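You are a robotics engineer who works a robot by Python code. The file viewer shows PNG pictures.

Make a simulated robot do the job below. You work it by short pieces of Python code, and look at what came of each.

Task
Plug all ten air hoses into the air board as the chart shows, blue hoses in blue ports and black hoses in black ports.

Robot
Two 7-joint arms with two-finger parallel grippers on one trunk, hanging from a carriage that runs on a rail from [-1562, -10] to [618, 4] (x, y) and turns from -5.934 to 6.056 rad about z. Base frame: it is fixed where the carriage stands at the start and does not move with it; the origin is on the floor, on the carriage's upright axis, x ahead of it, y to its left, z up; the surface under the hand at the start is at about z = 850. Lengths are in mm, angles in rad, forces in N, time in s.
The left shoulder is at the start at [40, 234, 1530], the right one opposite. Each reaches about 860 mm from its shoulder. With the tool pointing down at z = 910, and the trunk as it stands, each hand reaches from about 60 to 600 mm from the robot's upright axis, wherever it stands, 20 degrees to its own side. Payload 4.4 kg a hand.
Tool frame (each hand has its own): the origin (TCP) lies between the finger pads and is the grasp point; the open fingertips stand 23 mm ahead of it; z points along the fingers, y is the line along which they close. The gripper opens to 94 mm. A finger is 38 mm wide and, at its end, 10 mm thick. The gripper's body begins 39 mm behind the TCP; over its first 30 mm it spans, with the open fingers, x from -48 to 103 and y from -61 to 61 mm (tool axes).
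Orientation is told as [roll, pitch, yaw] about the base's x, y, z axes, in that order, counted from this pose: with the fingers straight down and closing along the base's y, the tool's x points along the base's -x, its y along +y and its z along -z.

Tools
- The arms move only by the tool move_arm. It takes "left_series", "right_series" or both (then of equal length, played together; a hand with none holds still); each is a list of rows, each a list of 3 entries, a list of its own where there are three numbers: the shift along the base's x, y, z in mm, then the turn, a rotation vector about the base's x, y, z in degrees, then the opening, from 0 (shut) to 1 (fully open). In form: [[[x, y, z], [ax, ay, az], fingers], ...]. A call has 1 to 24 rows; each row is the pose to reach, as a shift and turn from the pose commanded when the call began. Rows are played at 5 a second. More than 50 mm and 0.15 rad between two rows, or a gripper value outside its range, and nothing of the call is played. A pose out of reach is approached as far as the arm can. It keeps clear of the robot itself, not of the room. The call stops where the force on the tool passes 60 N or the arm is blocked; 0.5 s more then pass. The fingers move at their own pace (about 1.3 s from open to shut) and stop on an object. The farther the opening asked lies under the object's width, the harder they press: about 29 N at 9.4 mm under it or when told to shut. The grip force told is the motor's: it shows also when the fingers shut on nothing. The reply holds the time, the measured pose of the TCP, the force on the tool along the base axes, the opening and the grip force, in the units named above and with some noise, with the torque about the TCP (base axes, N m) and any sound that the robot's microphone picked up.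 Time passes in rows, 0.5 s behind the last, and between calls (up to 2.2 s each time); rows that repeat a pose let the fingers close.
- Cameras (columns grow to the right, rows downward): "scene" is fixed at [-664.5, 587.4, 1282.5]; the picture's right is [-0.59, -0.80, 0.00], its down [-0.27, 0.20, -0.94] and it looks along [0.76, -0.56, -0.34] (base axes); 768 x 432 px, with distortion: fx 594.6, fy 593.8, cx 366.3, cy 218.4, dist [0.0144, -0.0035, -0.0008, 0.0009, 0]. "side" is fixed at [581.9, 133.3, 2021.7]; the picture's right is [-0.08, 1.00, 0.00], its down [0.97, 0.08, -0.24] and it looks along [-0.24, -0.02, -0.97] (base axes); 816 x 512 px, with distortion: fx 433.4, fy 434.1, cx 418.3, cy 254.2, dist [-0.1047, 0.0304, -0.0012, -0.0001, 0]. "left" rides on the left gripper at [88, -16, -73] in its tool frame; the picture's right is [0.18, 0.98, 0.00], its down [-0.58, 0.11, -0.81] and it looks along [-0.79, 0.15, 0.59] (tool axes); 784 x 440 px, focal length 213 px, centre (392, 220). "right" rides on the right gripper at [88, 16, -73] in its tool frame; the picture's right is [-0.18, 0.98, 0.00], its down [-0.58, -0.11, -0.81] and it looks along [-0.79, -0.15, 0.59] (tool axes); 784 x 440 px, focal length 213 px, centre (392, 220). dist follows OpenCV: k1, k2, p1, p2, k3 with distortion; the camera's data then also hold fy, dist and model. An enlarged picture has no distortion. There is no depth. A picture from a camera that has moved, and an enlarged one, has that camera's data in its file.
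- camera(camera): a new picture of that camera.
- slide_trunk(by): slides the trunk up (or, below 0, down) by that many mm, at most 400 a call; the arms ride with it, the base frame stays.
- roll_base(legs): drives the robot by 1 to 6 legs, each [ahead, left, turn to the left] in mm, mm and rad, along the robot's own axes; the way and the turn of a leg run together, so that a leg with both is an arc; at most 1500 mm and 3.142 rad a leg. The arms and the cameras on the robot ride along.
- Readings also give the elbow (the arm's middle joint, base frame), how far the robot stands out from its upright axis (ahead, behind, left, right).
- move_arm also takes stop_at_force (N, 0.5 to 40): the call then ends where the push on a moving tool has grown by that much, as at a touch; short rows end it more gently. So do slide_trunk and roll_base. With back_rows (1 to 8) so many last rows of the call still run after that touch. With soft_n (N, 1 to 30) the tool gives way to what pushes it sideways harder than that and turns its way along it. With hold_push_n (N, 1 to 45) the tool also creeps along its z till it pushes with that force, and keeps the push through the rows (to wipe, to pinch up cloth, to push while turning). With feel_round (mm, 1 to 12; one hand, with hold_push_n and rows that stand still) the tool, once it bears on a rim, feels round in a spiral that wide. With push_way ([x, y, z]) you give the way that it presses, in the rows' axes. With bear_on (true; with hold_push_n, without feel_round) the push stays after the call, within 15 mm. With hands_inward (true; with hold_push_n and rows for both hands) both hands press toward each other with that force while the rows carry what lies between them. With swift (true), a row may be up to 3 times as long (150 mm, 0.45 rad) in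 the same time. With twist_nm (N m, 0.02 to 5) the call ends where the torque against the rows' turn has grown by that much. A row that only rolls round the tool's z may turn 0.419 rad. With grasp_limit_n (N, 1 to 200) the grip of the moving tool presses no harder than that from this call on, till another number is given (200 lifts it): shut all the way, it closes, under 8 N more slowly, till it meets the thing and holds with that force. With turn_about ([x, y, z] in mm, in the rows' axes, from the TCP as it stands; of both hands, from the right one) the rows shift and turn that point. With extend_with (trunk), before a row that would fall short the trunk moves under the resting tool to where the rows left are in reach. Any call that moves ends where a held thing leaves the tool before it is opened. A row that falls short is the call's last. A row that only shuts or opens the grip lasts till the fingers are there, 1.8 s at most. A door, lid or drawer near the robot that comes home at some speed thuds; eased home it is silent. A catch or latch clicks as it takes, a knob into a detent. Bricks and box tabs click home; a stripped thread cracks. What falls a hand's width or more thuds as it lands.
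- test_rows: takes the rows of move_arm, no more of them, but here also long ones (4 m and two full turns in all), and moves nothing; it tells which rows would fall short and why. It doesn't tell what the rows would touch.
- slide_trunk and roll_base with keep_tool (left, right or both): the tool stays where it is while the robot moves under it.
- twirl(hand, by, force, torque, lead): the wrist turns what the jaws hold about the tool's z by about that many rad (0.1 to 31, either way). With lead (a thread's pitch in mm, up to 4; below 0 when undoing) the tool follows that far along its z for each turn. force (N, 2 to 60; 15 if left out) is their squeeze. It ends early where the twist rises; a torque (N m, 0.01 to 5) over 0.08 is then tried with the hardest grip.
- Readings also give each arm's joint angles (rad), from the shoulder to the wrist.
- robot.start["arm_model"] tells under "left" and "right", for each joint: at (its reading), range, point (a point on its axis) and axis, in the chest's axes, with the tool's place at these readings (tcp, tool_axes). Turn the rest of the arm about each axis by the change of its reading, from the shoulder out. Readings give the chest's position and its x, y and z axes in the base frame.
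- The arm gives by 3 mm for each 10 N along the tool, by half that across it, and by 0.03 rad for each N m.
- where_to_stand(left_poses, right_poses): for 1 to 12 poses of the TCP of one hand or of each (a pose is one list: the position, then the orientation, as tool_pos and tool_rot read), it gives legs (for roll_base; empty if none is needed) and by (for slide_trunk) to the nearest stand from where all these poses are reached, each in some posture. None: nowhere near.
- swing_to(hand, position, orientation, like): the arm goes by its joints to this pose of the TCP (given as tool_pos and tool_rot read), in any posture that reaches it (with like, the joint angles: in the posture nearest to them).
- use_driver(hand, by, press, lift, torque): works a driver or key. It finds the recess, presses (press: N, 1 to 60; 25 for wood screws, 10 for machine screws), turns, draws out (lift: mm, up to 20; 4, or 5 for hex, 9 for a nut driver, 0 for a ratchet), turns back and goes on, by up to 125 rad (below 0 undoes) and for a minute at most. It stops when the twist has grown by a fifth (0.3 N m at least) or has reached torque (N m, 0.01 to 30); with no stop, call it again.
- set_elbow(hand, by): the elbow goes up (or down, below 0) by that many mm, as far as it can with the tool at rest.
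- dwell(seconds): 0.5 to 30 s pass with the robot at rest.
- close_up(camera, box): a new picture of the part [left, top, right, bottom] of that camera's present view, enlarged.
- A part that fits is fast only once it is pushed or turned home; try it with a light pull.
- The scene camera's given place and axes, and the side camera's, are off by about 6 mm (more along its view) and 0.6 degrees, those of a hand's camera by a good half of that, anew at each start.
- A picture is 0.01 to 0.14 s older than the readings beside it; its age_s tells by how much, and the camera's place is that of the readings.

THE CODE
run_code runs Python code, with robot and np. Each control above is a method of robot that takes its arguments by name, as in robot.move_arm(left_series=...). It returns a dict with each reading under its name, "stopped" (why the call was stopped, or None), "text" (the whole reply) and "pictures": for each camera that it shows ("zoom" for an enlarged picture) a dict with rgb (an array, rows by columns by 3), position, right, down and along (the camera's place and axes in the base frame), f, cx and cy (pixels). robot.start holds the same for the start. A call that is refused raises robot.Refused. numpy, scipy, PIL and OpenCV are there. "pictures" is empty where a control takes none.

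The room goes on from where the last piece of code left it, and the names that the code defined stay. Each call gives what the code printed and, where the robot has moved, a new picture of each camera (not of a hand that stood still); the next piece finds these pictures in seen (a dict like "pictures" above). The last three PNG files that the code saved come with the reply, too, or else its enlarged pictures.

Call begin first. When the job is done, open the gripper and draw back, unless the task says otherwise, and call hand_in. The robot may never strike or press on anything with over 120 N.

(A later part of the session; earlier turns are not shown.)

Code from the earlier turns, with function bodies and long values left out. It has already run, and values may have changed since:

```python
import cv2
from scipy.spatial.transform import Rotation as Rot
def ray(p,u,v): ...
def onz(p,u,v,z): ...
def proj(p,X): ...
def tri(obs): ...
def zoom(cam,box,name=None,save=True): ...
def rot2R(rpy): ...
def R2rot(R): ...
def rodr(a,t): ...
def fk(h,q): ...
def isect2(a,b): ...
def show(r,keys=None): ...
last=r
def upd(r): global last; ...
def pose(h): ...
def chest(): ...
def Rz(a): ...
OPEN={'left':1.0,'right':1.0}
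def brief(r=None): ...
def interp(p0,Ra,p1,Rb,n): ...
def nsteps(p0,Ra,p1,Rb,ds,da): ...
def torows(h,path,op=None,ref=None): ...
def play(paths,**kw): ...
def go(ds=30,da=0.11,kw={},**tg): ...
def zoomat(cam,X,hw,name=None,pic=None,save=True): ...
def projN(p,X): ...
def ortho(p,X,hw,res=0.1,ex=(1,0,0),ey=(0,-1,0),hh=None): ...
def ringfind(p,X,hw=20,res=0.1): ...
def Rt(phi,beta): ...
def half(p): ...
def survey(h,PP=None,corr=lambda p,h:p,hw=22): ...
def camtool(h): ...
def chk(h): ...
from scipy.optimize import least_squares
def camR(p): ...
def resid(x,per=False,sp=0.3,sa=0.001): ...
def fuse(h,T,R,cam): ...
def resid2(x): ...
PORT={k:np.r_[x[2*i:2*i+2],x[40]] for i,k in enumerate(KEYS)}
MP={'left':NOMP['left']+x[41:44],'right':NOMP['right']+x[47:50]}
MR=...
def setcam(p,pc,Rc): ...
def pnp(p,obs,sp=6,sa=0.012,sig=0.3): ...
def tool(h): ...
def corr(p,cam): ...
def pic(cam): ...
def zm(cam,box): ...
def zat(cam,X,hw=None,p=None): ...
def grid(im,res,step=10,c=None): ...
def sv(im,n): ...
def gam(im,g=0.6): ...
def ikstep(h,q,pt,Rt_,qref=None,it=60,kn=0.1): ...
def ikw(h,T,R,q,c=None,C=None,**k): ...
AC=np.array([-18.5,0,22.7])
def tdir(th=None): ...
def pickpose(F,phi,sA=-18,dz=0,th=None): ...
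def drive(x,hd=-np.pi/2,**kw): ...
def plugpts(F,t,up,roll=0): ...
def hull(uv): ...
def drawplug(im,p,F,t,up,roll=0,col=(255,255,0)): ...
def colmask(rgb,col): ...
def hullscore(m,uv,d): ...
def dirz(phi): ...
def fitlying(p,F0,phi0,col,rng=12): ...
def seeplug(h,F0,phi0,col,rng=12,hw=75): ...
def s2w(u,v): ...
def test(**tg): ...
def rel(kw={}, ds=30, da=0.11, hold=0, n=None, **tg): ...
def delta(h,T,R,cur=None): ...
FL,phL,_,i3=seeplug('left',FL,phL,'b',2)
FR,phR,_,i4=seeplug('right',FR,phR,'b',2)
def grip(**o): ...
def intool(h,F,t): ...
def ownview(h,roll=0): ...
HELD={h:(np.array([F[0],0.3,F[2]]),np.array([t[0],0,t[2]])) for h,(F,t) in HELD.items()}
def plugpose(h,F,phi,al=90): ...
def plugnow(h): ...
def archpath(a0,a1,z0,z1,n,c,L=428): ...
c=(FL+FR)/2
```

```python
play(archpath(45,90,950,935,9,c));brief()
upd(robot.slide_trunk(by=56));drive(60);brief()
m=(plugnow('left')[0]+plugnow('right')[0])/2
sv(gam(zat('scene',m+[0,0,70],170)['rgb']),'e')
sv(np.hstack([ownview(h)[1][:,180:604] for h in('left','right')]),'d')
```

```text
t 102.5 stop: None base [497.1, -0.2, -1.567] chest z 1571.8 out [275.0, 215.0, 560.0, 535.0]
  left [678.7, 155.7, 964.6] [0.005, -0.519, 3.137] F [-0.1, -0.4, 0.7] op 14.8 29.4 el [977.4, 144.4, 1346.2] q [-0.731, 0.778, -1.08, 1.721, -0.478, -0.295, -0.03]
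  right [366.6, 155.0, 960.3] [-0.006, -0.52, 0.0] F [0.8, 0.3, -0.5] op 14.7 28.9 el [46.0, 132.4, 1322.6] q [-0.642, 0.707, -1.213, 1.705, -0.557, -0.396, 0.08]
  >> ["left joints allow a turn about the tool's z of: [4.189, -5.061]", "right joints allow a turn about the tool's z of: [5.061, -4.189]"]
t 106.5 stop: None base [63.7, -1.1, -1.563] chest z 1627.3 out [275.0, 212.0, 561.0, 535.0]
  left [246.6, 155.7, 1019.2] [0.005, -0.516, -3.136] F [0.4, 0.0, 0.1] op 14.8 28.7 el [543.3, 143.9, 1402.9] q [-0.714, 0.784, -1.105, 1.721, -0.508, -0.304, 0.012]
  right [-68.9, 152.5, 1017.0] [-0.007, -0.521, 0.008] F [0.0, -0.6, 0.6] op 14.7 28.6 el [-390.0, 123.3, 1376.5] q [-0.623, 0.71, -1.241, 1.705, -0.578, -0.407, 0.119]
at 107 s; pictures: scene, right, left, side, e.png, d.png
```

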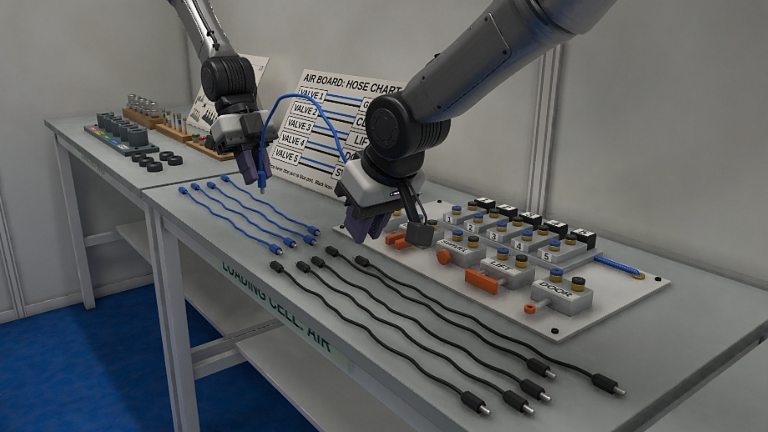

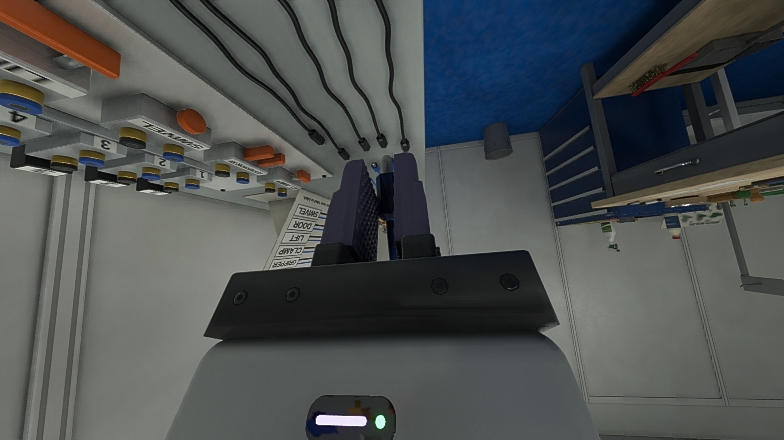

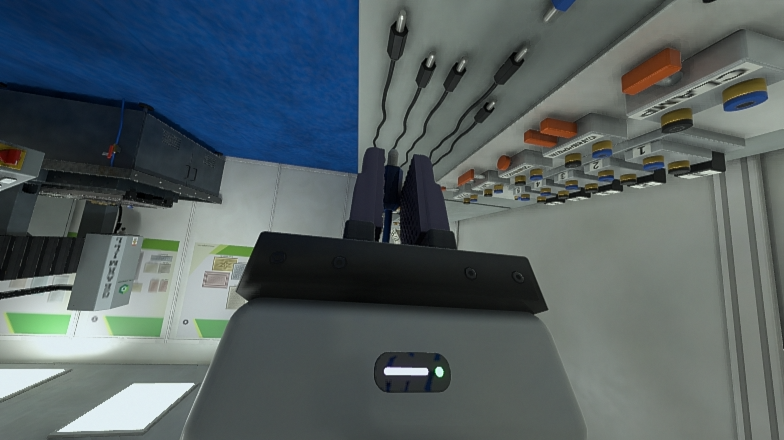

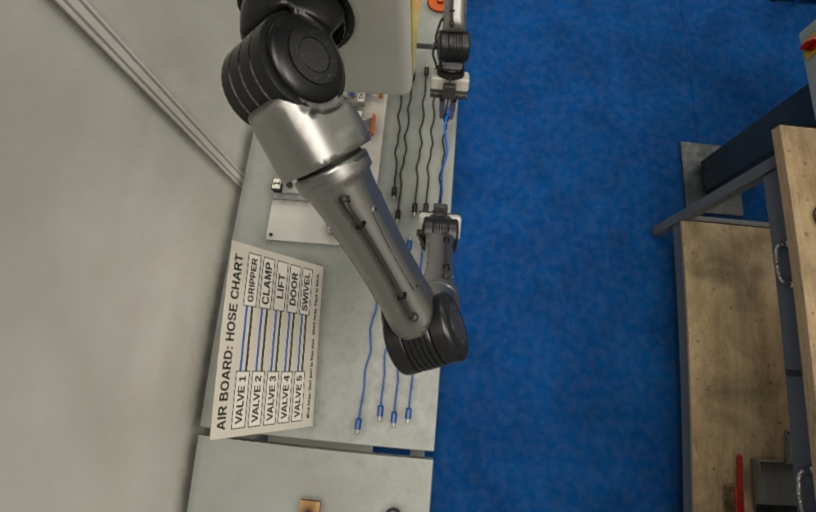

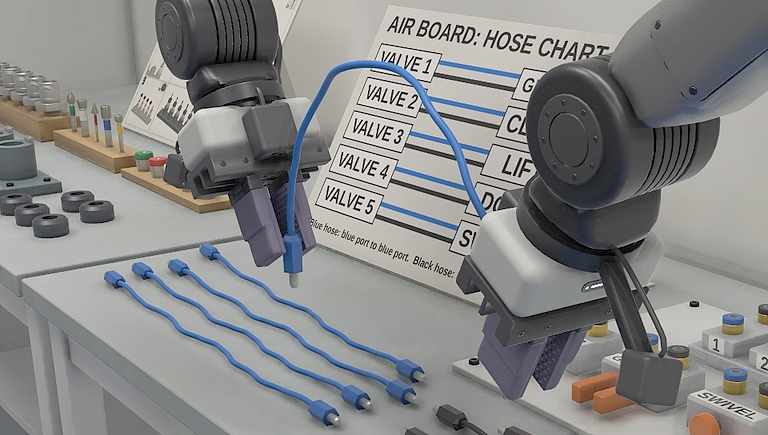

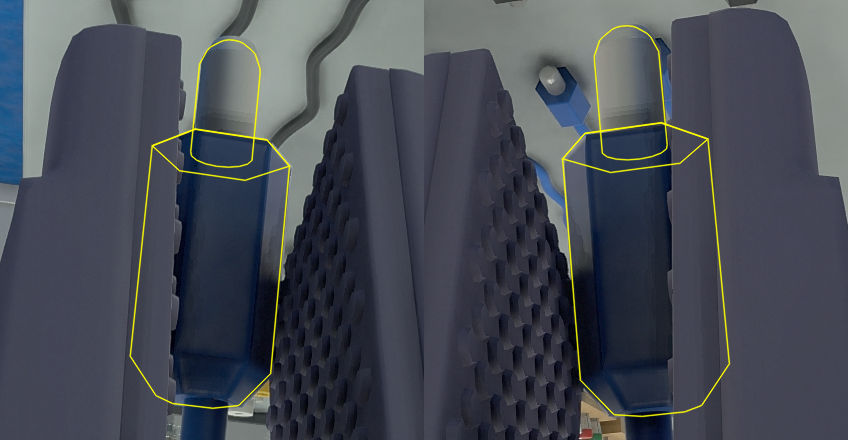

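```python
def plugstate(h):
    F,t=plugnow(h);R=pose(h)[1];g=R[:,0]-t*(R[:,0]@t);return F,np.degrees(np.arctan2(g[1],g[0]))
def wrap(a): return (a+180)%360-180
def pairpath(FLt,phl,FRt,phr,n=None):
    (a,pa),(b,pb)=plugstate('left'),plugstate('right');FLt=np.array(FLt,float);FRt=np.array(FRt,float)
    def dec(a,b): d=a-b;return (a+b)/2,np.hypot(*d[:2]),np.degrees(np.arctan2(d[1],d[0])),d[2]
    c0,l0,a0,z0=dec(a,b);c1,l1,a1,z1=dec(FLt,FRt);da=wrap(a1-a0);dl,dr=wrap(phl-pa),wrap(phr-pb)
    n=n or int(np.ceil(max(np.linalg.norm(FLt-a)/22,np.linalg.norm(FRt-b)/22,abs(dl)/5,abs(dr)/5,1)))
    P={'left':[],'right':[]}
    for s in np.arange(1,n+1)/n:
        c=c0+(c1-c0)*s;d=(l0+(l1-l0)*s)*dirz(a0+da*s)+[0,0,z0+(z1-z0)*s]
        P['left'].append(plugpose('left',c+d/2,pa+dl*s));P['right'].append(plugpose('right',c-d/2,pb+dr*s))
    return P
def testp(P):
    n=len(next(iter(P.values())));idx=np.unique(np.round(np.linspace(0,n-1,min(n,24))).astype(int))
    return robot.test_rows(**{h+'_series':torows(h,[v[i] for i in idx]) for h,v in P.items()})['text']
drive(150)
P=pairpath(PORT['cb']+[0,0,70],45,PORT['b2']+[0,0,70],225);tx=testp(P);print(tx)
if tx.startswith('every'): play(P)
brief()
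```

```text
every row is in reach
t 112.5 stop: None base [154.9, -5.8, -1.558] chest z 1628.2 out [366.0, 174.0, 473.0, 458.0]
  left [261.7, -112.4, 997.3] [-0.002, -0.516, -2.361] F [-1.0, -0.1, -0.4] op 14.8 29.1 el [542.0, 101.6, 1314.7] q [-0.469, 0.496, -0.836, 1.765, -0.199, -0.59, 0.258]
  right [61.3, -238.3, 998.1] [0.001, -0.524, 0.783] F [0.2, 0.3, -0.2] op 14.7 29.0 el [-219.9, -286.0, 1377.4] q [0.82, 0.452, -2.124, 1.489, 1.422, -0.524, -1.312]
  >> ["left joints allow a turn about the tool's z of: [4.887, -2.443]", "right joints allow a turn about the tool's z of: [4.538, -1.571]"]
at 113 s; pictures: scene, right, left, side
```

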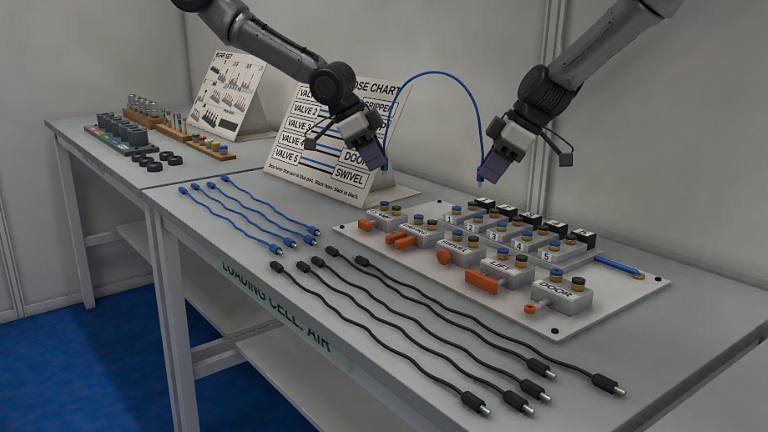

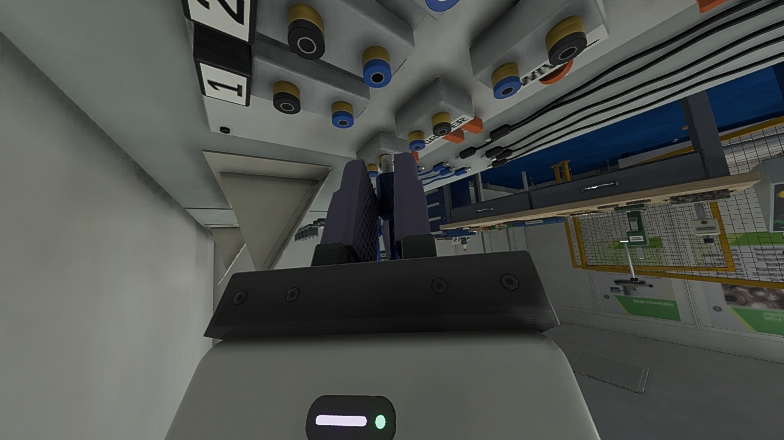

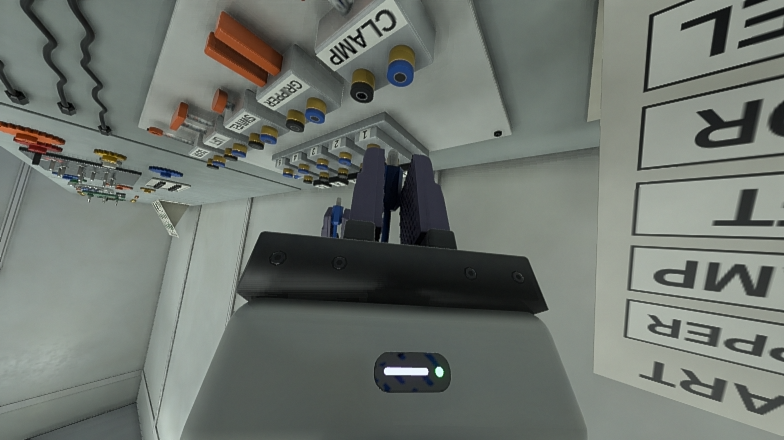

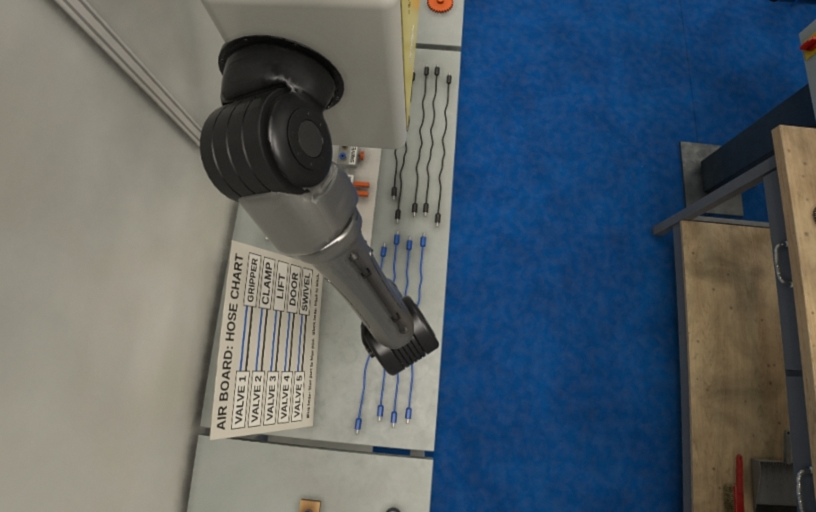

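```python
FREE=set(PORT)
def locate(h,k,verbose=True):
    """tool pose from the port rings seen by the hand's own camera"""
    p=pic(h);T0,Ra=p['T'],p['R'];obs=[];zs=[]
    ks=sorted([j for j in FREE if np.linalg.norm(PORT[j]-p['position'])<260],key=lambda j:np.linalg.norm(PORT[j]-PORT[k]))
    for j in ks[:7]:
        X=PORT[j]
        if (X-p['position'])@p['along']<40: continue
        u,v=proj(p,X)
        if not(15<u<769 and 12<v<230): continue
        z=None
        for zz in zs:
            a,b=proj(zz,X)
            if 70<a<714 and 45<b<395: z=zz;break
        if z is None: z=zat(h,X,80,p);zs.append(z)
        Y,s,r0,im=ringfind(z,X,hw=12,res=0.1)
        if s>0.55:
            d=Y-p['position'];c=camR(p).T@d;obs.append((j,X,c[:2]/c[2]))
    def f(e):
        R=Rot.from_rotvec(e[3:]/1000).as_matrix()@Ra;pc=T0+e[:3]+R@MP[h];Rc=R@MR[h];o=[]
        for j,X,uv in obs:
            c=Rc.T@(X-pc);o+=list((c[:2]/c[2]-uv)*c[2]/0.1)
        return np.r_[o,e[:3]/0.7,e[3:]/1.5]
    e=least_squares(f,np.zeros(6),loss='soft_l1').x
    T,R=T0+e[:3],Rot.from_rotvec(e[3:]/1000).as_matrix()@Ra
    F=T+R@HELD[h][0];t=R@HELD[h][1]
    if verbose: print(h,'rings',[o[0] for o in obs],'corr',e[:3],'res',np.round(np.abs(f(e)[:-6]).max()*.1,2) if obs else None,'tip-port',F+13*t-PORT[k],'t',t*100)
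    return T,R,F,t
def sceneview(h,loc,cam='scene',w=130):
    T,R,F,t=loc;p=zat(cam,F);u,v=proj(p,F+3*t).astype(int)
    im=gam(p['rgb'],0.7);im2=cv2.resize(im,None,fx=3,fy=3,interpolation=cv2.INTER_CUBIC)
    q=dict(p);q['f']=p['f']*3;q['cx']=p['cx']*3+1;q['cy']=p['cy']*3+1
    drawplug(im2,q,F,t,-R@tdir()[1]);im2=np.pad(im2,((400,400),(400,400),(0,0)))
    return im2[400+3*v-230:400+3*v+230,400+3*u-170:400+3*u+170]
play(pairpath(PORT['cb']+[0,0,21],45,PORT['b2']+[0,0,21],225,n=6));upd(robot.dwell(seconds=0.5));brief()
LL=locate('left','cb');LR=locate('right','b2')
sv(np.hstack([sceneview('left',LL),sceneview('right',LR)]),'d')
def ownview2(h,loc):
    T,R,F,t=loc;p=zat(h,F+8*t,66);p=setcam(p,T+R@MP[h],R@MR[h])
    return drawplug(gam(p['rgb'],0.7),p,F,t,-R@tdir()[1])[:,230:554]
sv(np.hstack([ownview2('left',LL),ownview2('right',LR)]),'e')
```

```text
t 114.7 stop: None base [154.9, -5.8, -1.558] chest z 1627.5 out [362.0, 164.0, 454.0, 433.0]
  left [262.0, -115.6, 953.1] [-0.001, -0.519, -2.354] F [-0.3, 0.1, -0.6] op 14.8 29.4 el [524.6, 90.5, 1300.3] q [-0.424, 0.435, -0.84, 1.576, -0.227, -0.476, 0.286]
  right [63.4, -241.9, 948.2] [0.001, -0.524, 0.783] F [-1.2, 0.3, 0.5] op 14.7 29.4 el [-190.4, -267.4, 1347.5] q [0.714, 0.384, -2.063, 1.267, 1.569, -0.522, -1.543]
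left rings ['ck', 'gb'] corr [-1.37  0.05  0.03] res 0.07 tip-port [-0.14 -1.42  9.26] t [  -0.2    -0.01 -100.  ]
right rings ['k2', 'b3', 'k1', 'k3', 'gk'] corr [ 0.63 -0.05  0.44] res 0.05 tip-port [ 1.37 -2.31  6.89] t [  -0.2     0.02 -100.  ]
at 115 s; pictures: scene, right, left, side, d.png, e.png
```

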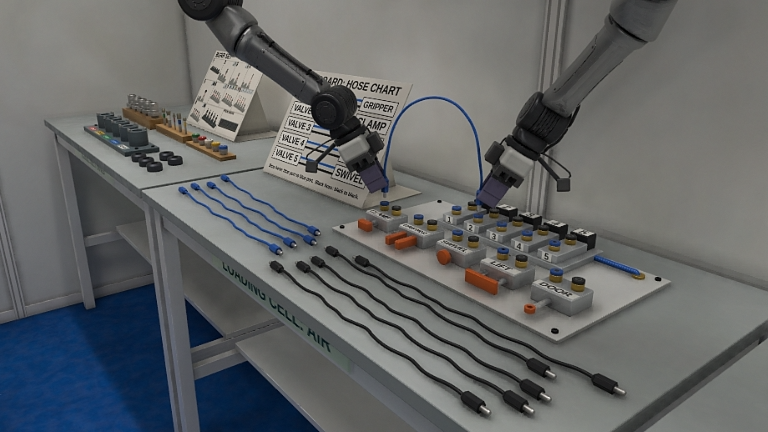

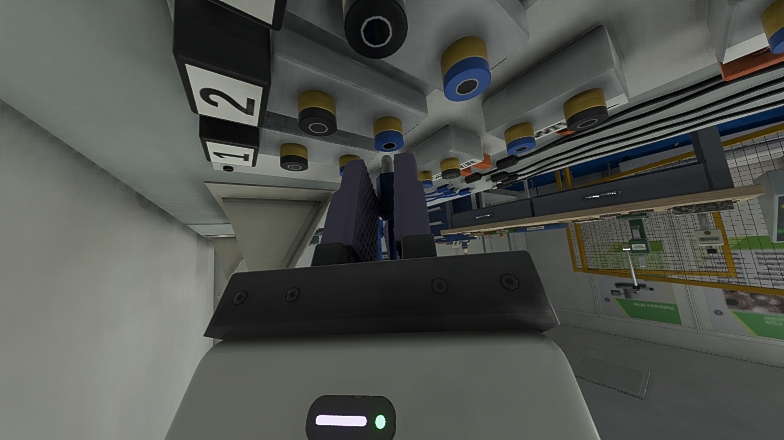

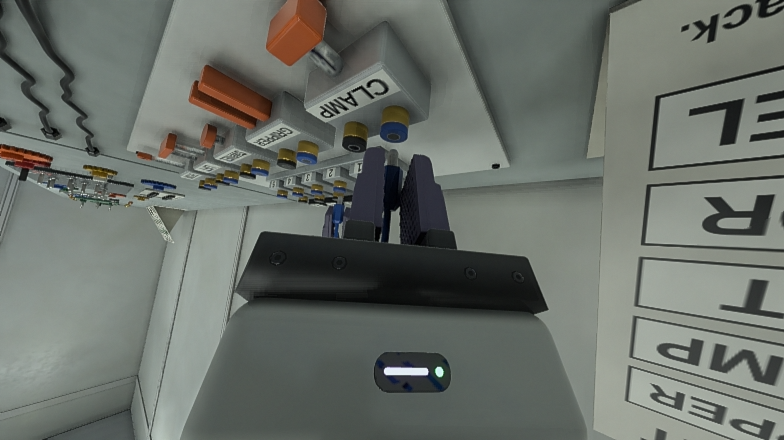

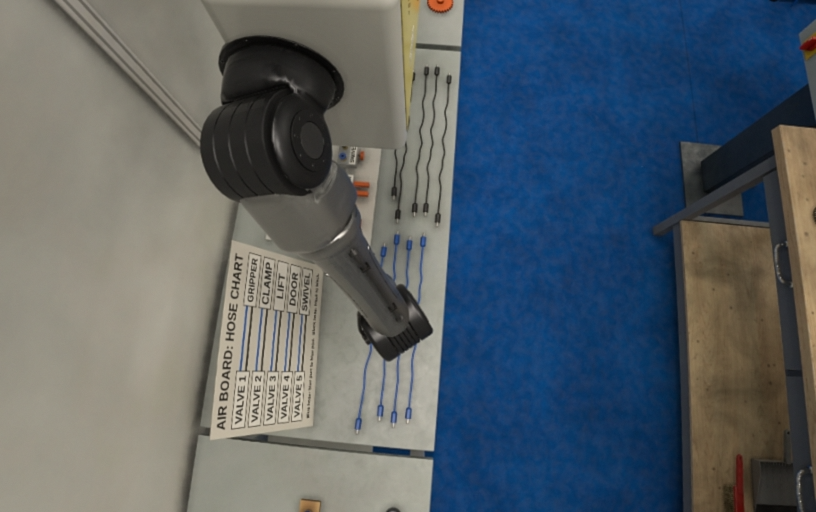

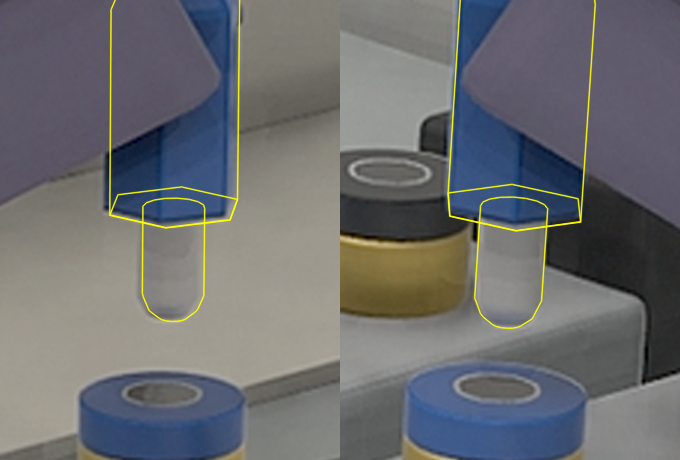

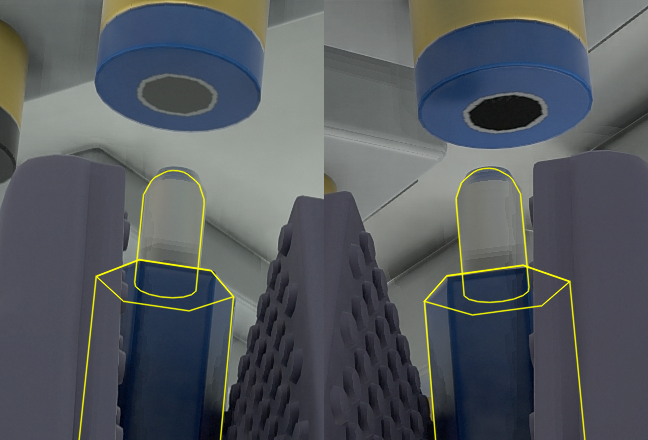

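```python
def align(h,k,gap=2.5,tol=0.6,loc=None,maxit=4):
    loc=loc or locate(h,k)
    for i in range(maxit):
        T,R,F,t=loc;e=PORT[k]+[0,0,gap]-(F+13*t)
        if np.hypot(*e[:2])<tol and abs(e[2])<1.5: break
        rel(**{h:(e,None)},ds=3,hold=2);loc=locate(h,k)
    return loc
def st(h,k):
    T,R=tool(h);F=T+R@HELD[h][0]
    print(h,'t',last['time'],'F-port',F-PORT[k],'force',last[h+'_ft_force'],'tq',last[h+'_wrist_torque'],'op',last[h+'_opening'],'|',last['stopped'],[l for l in last['text'].split('\n') if not l.startswith(('time','left_','right_','trunk travel','robot x','stands out','chest','left joints','right joints'))])
    return F-PORT[k]
LL=align('left','cb',loc=LL)
upd(robot.move_arm(left_series=[[[0,0,-i],[0,0,0],0] for i in range(1,19)],stop_at_force=8));st('left','cb')
sv(gam(zat('scene',PORT['cb'])['rgb'],.7),'d')
```

```text
left rings ['ck', 'gb'] corr [-0.62  0.19  0.18] res 0.05 tip-port [-0.34  0.54  4.03] t [  -0.22   -0.04 -100.  ]
left rings ['ck', 'gb', 'gk'] corr [ 0.11  0.64 -0.36] res 0.07 tip-port [-0.61  0.25  1.81] t [  -0.21    0.   -100.  ]
left rings ['ck', 'gb'] corr [-0.42  0.29 -0.29] res 0.05 tip-port [ 0.16 -0.31  2.9 ] t [  -0.22   -0.01 -100.  ]
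left t 120.7 F-port [-0.14  1.07  4.68] force [0.8, -1.4, -2.9] tq [-0.02, -0.1, 0.04] op 14.8 | stopped in row 15 (left hand): the force on the tool changed by as much as was asked; the commanded pose now lies on the row's line, as far along as the tool got ["stopped in row 15 (left hand): the force on the tool changed by as much as was asked; the commanded pose now lies on the row's line, as far along as the tool got"]
at 121 s; pictures: scene, left, side, d.png
```

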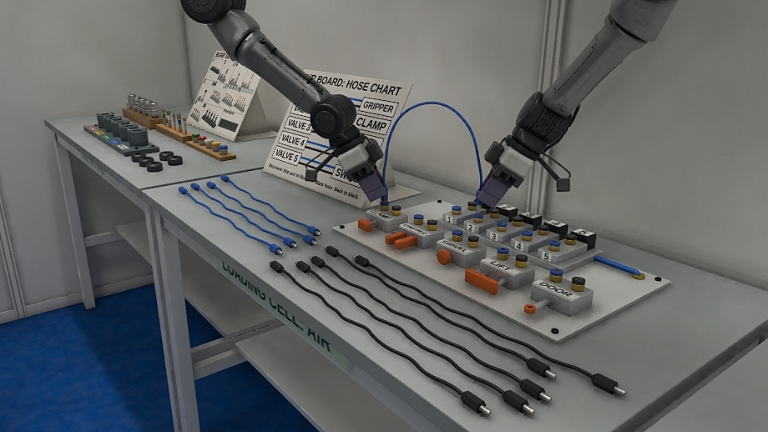

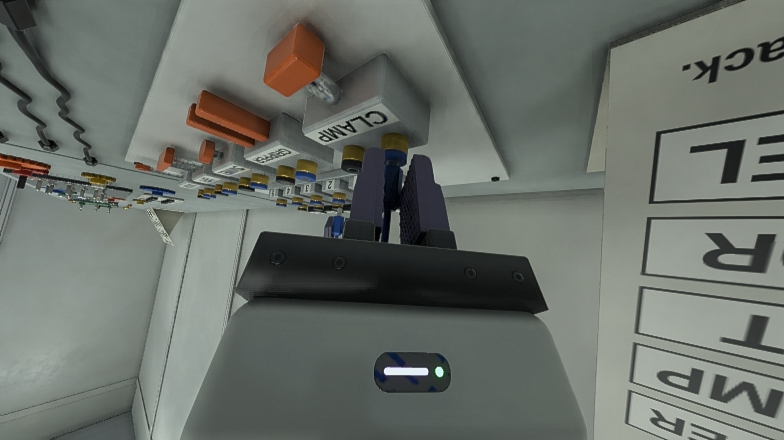

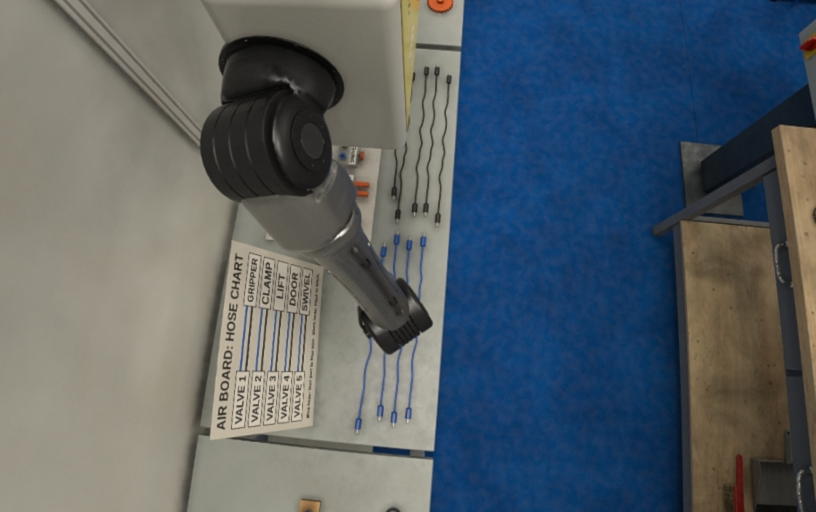

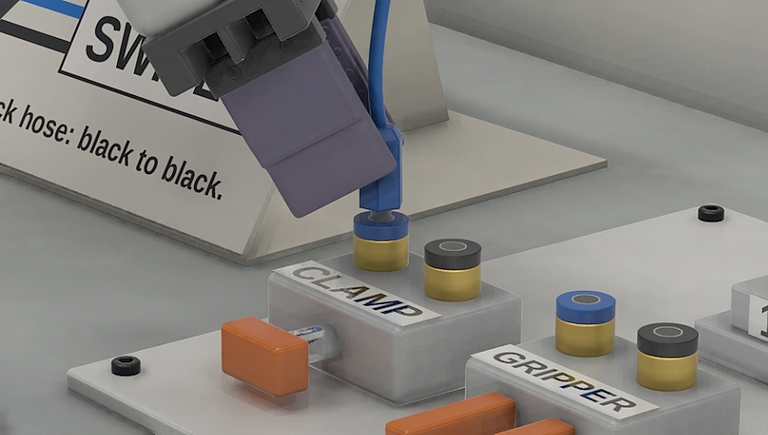

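```python
upd(robot.move_arm(left_series=[[[0,0,-i*0.7],[0,0,0],0] for i in range(1,19)],stop_at_force=20));st('left','cb')
sv(gam(zat('scene',PORT['cb'])['rgb'],.7),'d')
```

```text
left t 125.0 F-port [-0.14 -0.07 -0.37] force [1.7, -1.3, -1.3] tq [-0.08, -0.02, 0.01] op 14.8 | stopped in row 18 (left hand): the force on the tool changed by as much as was asked; the commanded pose now lies on the row's line, as far along as the tool got ['heard: snap', "stopped in row 18 (left hand): the force on the tool changed by as much as was asked; the commanded pose now lies on the row's line, as far along as the tool got"]
at 125 s; pictures: scene, left, side, d.png
```

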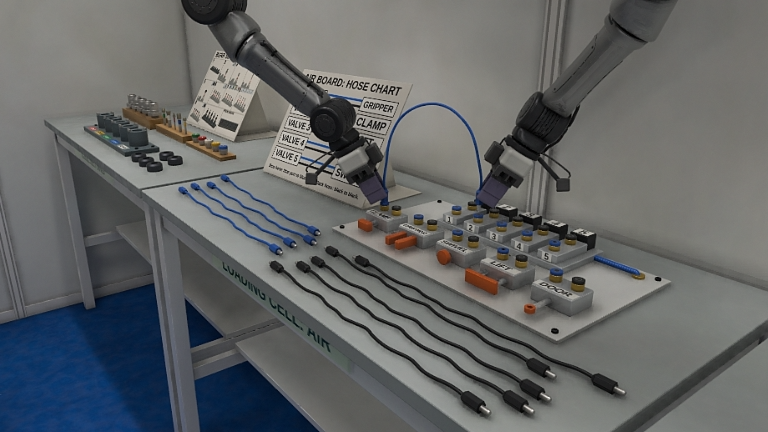

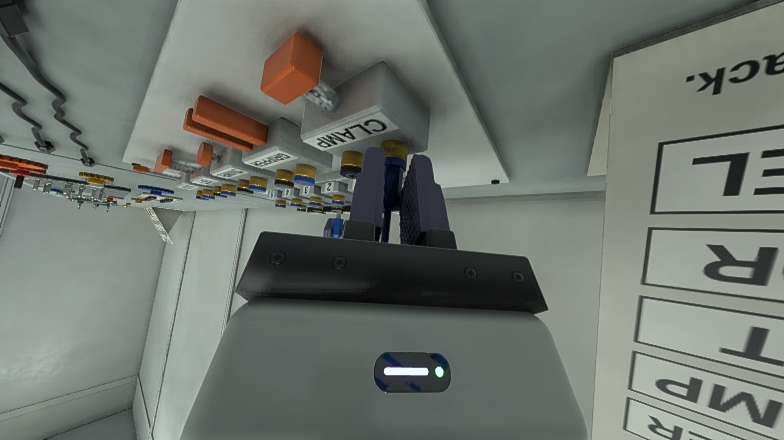

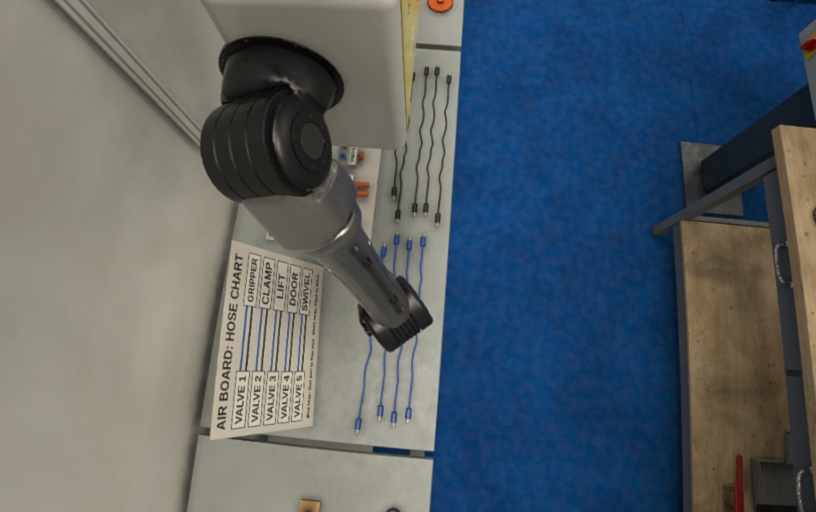

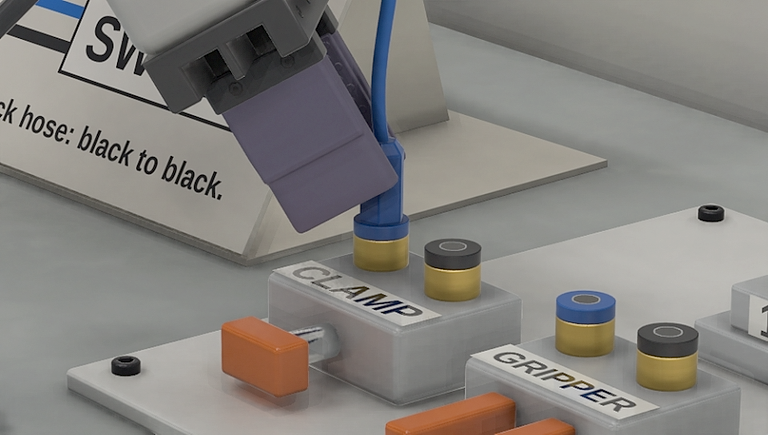

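```python
def pull(h,k):
    upd(robot.move_arm(**{h+'_series':[[[0,0,i*0.5],[0,0,0],0] for i in range(1,9)]},stop_at_force=5));ok=bool(last['stopped']);st(h,k);return ok
def push(h,k,loc=None):
    loc=align(h,k,loc=loc);gap=(loc[2]-PORT[k])[2]
    upd(robot.move_arm(**{h+'_series':[[[0,0,-i],[0,0,0],0] for i in range(1,int(gap)+3)]},stop_at_force=8));e=st(h,k);snap='snap' in last['text']
    if e[2]>8: print('NOT IN');return False
    upd(robot.move_arm(**{h+'_series':[[[0,0,-i*0.7],[0,0,0],0] for i in range(1,21)]},stop_at_force=20));e=st(h,k);snap|='snap' in last['text']
    if snap: FREE.discard(k)
    return snap
FREE.discard('cb');print(pull('left','cb'))
if push('right','b2'): print(pull('right','b2'))
sv(gam(zat('scene',(PORT['cb']+PORT['b2'])/2,80)['rgb'],.7),'d')
```

```text
left t 126.6 F-port [-0.07 -1.11 -0.93] force [0.6, 0.4, -1.0] tq [0.01, -0.06, 0.02] op 14.8 | stopped in row 5 (left hand): the force on the tool changed by as much as was asked; the commanded pose now lies on the row's line, as far along as the tool got ["stopped in row 5 (left hand): the force on the tool changed by as much as was asked; the commanded pose now lies on the row's line, as far along as the tool got"]
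True
right rings ['k2', 'b3', 'k1', 'k3', 'gk'] corr [0.55 0.02 0.57] res 0.04 tip-port [ 1.37 -2.24  7.07] t [  -0.24    0.03 -100.  ]
right rings ['b2', 'k2', 'b3', 'k1', 'k3', 'gk'] corr [-1.71 -0.92 -0.7 ] res 0.08 tip-port [-0.63 -0.13  3.77] t [  -0.19   -0.01 -100.  ]
right rings ['k2', 'b3', 'k1', 'k3', 'gk'] corr [ 0.45  0.27 -1.4 ] res 0.06 tip-port [ 1.49 -0.62  2.72] t [  -0.19    0.06 -100.  ]
right rings ['k2', 'b3', 'k1', 'k3', 'gk'] corr [ 0.24 -0.96 -0.24] res 0.05 tip-port [-0.22  0.66  2.6 ] t [  -0.19   -0.01 -100.  ]
right rings ['k2', 'b3', 'k1', 'k3', 'gk'] corr [-0.21  0.4   0.25] res 0.09 tip-port [ 0.1  -0.77  1.54] t [  -0.17    0.07 -100.  ]
right t 133.4 F-port [-0.36  0.1   4.11] force [-0.1, 0.3, -1.1] tq [-0.02, 0.06, -0.01] op 14.7 | stopped in row 14 (right hand): the force on the tool changed by as much as was asked; the commanded pose now lies on the row's line, as far along as the tool got ["stopped in row 14 (right hand): the force on the tool changed by as much as was asked; the commanded pose now lies on the row's line, as far along as the tool got"]
right t 137.5 F-port [-0.12  0.72 -0.35] force [-1.0, -0.9, -0.1] tq [-0.01, 0.04, -0.04] op 14.7 | stopped in row 18 (right hand): the force on the tool changed by as much as was asked; the commanded pose now lies on the row's line, as far along as the tool got ['heard: snap', "stopped in row 18 (right hand): the force on the tool changed by as much as was asked; the commanded pose now lies on the row's line, as far along as the tool got"]
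right t 139.1 F-port [-0.29  0.83 -0.94] force [-0.7, 0.1, -1.1] tq [-0.03, 0.04, 0.01] op 14.7 | stopped in row 5 (right hand): the force on the tool changed by as much as was asked; the commanded pose now lies on the row's line, as far along as the tool got ["stopped in row 5 (right hand): the force on the tool changed by as much as was asked; the commanded pose now lies on the row's line, as far along as the tool got"]
True
at 139 s; pictures: scene, right, side, d.png
```

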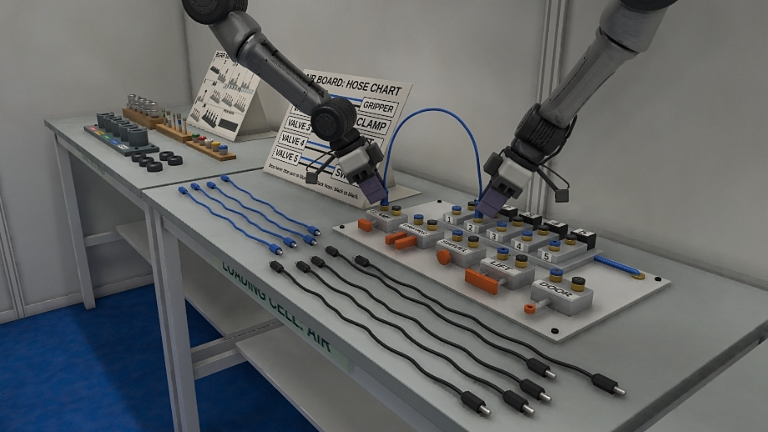

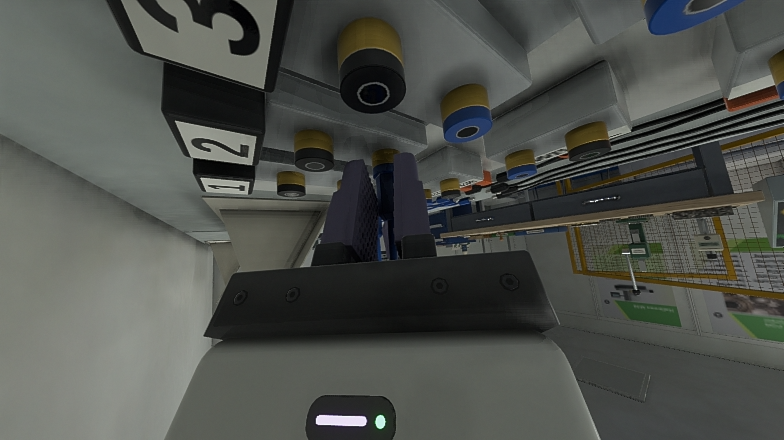

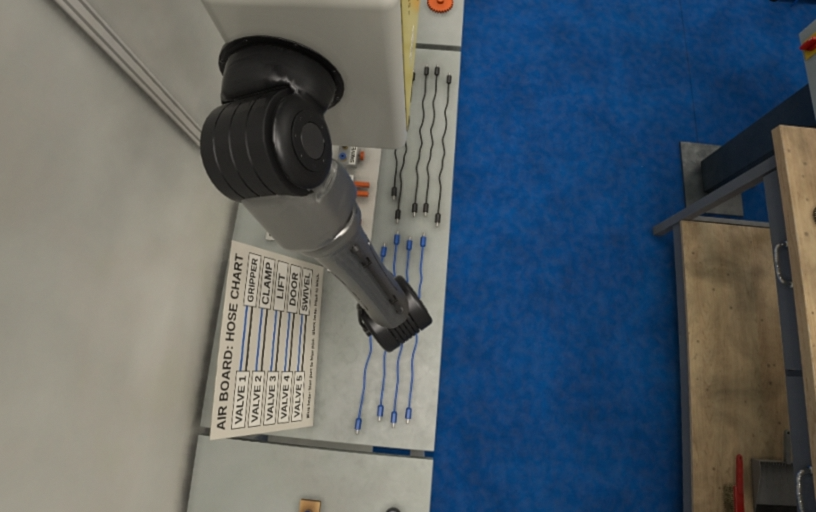

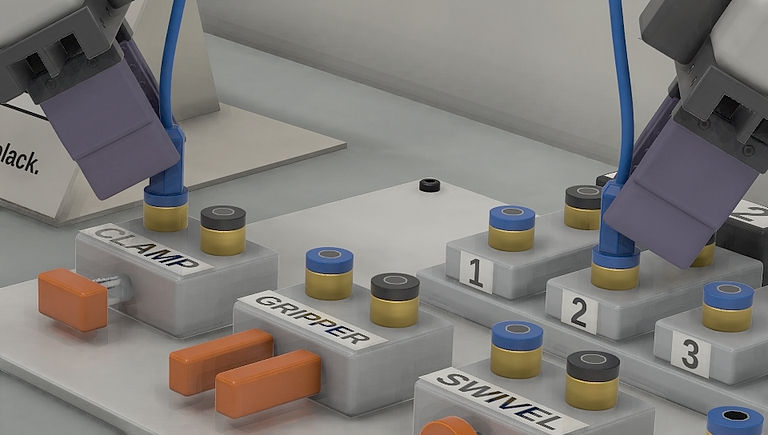

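```python
def guard():
    for h in('left','right'):
        if last[h+'_elbow'][1]<-335:
            print('elbow near wall',h,last[h+'_elbow']);upd(robot.set_elbow(hand=h,by=-35));print(' ->',last[h+'_elbow'])
def playg(paths,ch=6,fmax=12):
    n=max(len(v) for v in paths.values());paths={h:v+[v[-1]]*(n-len(v)) for h,v in paths.items()}
    for i in range(0,n,ch):
        r=upd(robot.move_arm(**{h+'_series':torows(h,v[i:i+ch]) for h,v in paths.items()}))
        ex=[l for l in r['text'].split('\n') if not l.startswith(('time','left_','right_','trunk travel','robot x','stands out','chest','left joints','right joints'))]
        if ex: print(i,ex)
        if r['stopped'] or any('reach' in l for l in ex): print('STOPPED',r['stopped']);return False
        for h in paths:
            if np.linalg.norm(r[h+'_ft_force'])>fmax: print('FORCE',h,r[h+'_ft_force']);return False
        guard()
    return True
def release(hs=('left','right')):
    grip(**{h:22/94 for h in hs})
    g={h:dirz(plugstate(h)[1]) for h in hs}
    rel(**{h:(g[h]*26+[0,0,16],None) for h in hs},ds=5)
def rise(z=1140):
    (a,pa),(b,pb)=plugstate('left'),plugstate('right')
    return playg(pairpath([*a[:2],z],pa,[*b[:2],z],pb))
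release();brief()
sv(gam(zat('scene',(PORT['cb']+PORT['b2'])/2,80)['rgb'],.7),'d')
rise();brief()
```

```text
t 141.9 stop: None base [154.9, -5.8, -1.558] chest z 1627.6 out [378.0, 182.0, 459.0, 442.0]
  left [277.6, -94.7, 945.7] [0.002, -0.521, -2.351] F [0.0, -0.3, -0.2] op 21.6 0.1 el [526.8, 108.5, 1309.7] q [-0.478, 0.445, -0.798, 1.555, -0.264, -0.408, 0.295]
  right [43.5, -258.8, 945.4] [0.001, -0.52, 0.785] F [0.4, -0.3, 0.2] op 21.6 0.1 el [-202.4, -261.3, 1347.7] q [0.695, 0.415, -2.002, 1.22, 1.623, -0.567, -1.662]
  >> ["left joints allow a turn about the tool's z of: [4.887, -2.793]", "right joints allow a turn about the tool's z of: [5.061, -1.222]"]
t 145.1 stop: None base [154.9, -5.8, -1.558] chest z 1626.2 out [388.0, 207.0, 530.0, 531.0]
  left [275.8, -93.5, 1168.4] [0.0, -0.512, -2.349] F [-0.7, -0.2, 0.8] op 21.6 0.2 el [601.2, 139.7, 1369.0] q [-0.661, 0.668, -0.796, 2.381, -0.216, -0.983, 0.244]
  right [44.1, -260.6, 1164.6] [-0.008, -0.529, 0.786] F [0.3, 0.2, 0.5] op 21.6 0.0 el [-291.4, -306.9, 1471.8] q [1.087, 0.696, -2.054, 2.019, 1.319, -0.754, -1.047]
  >> ["left joints allow a turn about the tool's z of: [4.538, -2.618]", "right joints allow a turn about the tool's z of: [4.189, -2.094]"]
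at 145 s; pictures: scene, right, left, side, d.png
```

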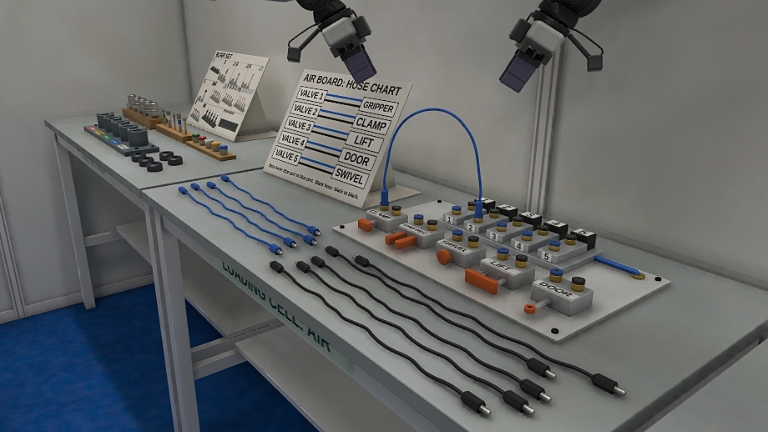

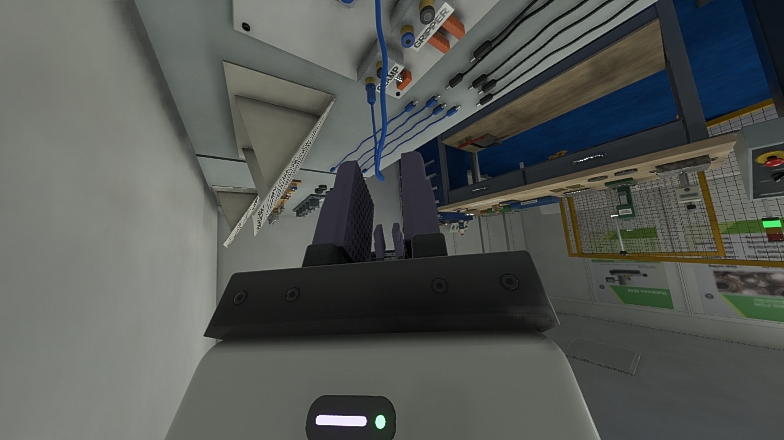

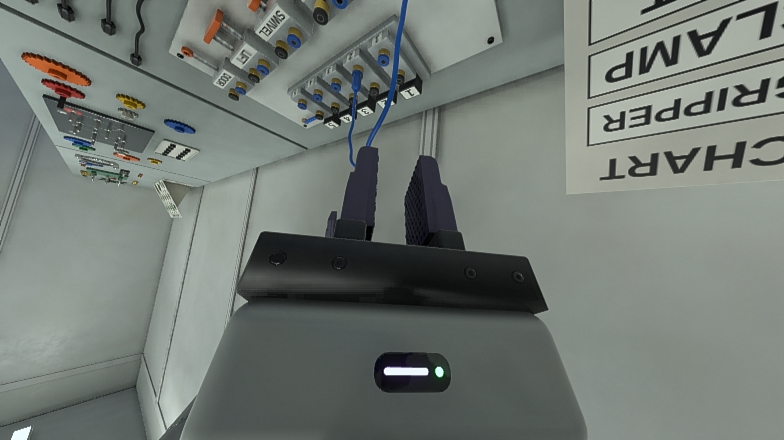

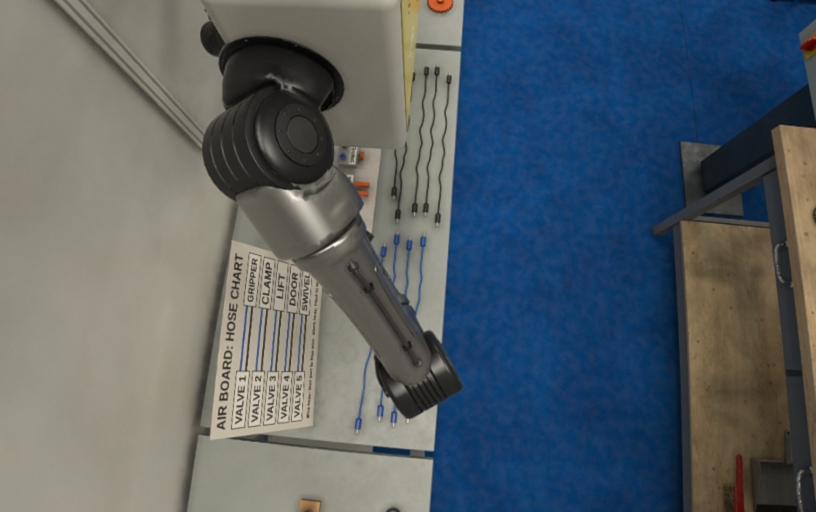

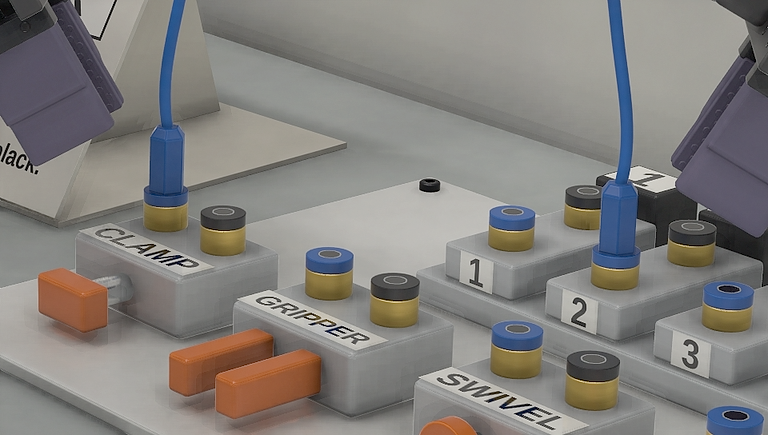

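```python
HOSES={'B4':((729,123.5),(244.3,118.6)),'B3':((743,86.7),(256.5,81.6)),'B2':((729,49.7),(244.2,45.3)),'B1':((766.6,-5.3),(282,12.4)),
       'K5':((198,153),(-288,153)),'K4':((169.6,118.8),(-316,116)),'K3':((172.4,87.3),(-313,82)),'K2':((195.3,41),(-290,40)),'K1':((127,24),(-358,2))}
def trunk(z):
    d=min(z,1629)-last['chest position'][2]
    if abs(d)>8: upd(robot.slide_trunk(by=float(d)))
def home(valve):
    """from above the board back to the carrying pose; valve = the hand that is on the wall side"""
    bx=last['robot x, y, heading'][0]
    if valve=='right': P=pairpath([bx+170,70,1060],15,[bx-136,-40,1135],195)
    else: P=pairpath([bx+136,-40,1135],-15,[bx-170,70,1060],165)
    return playg(P) and playg(pairpath([bx+170,130,1010],0,[bx-170,130,1010],180))
def hover(name):
    global CUR
    a,b=[np.array(v,float) for v in HOSES[name]];col='b' if name[0]=='B' else 'k'
    drive(min((a[0]+b[0])/2,500));OPEN['left']=OPEN['right']=24/94
    tl=(np.r_[a-[50,0],1000],Rt(0,-25));tr=(np.r_[b+[50,0],1000],Rt(180,-25))
    go(left=tl,right=tr);trunk(1570)
    tl,tr=pickpose(a,0,dz=30),pickpose(b,180,dz=30);tx=test(left=tl,right=tr)
    if not tx.startswith('every'): print(tx);return False
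    go(left=tl,right=tr);upd(robot.dwell(seconds=0.5))
    FL,phL,s1,i1=seeplug('left',a,0,col,8);FR,phR,s2,i2=seeplug('right',b,180,col,8)
    CUR=dict(left=(FL,phL),right=(FR,phR),col=col);sv(np.hstack([i[:,200:584] for i in(i1,i2)]),'d')
    return min(s1,s2)>0.4
if home('right'): print(hover('B4'))
brief()
```

```text
left plug [730.03 121.24 856.3 ] -0.7 score 0.72
right plug [243.69 119.24 856.3 ] 180.4 score 0.44
True
t 159.9 stop: None base [486.1, 2.2, -1.562] chest z 1568.4 out [275.0, 217.0, 360.0, 375.0]
  left [699.7, 123.8, 904.6] [-0.002, 1.048, 3.139] F [-0.2, -0.2, 0.4] op 24.1 0.0 el [763.0, 148.4, 1245.2] q [-0.545, 0.182, -1.011, 1.131, -0.716, -1.794, -0.136]
  right [275.0, 117.9, 902.5] [-0.002, 1.048, -0.006] F [-0.3, 0.5, -0.3] op 23.8 0.1 el [185.2, 71.6, 1214.4] q [-0.311, 0.258, -1.471, 1.126, -0.222, -1.911, 0.134]
at 160 s; pictures: scene, right, left, side, d.png
```

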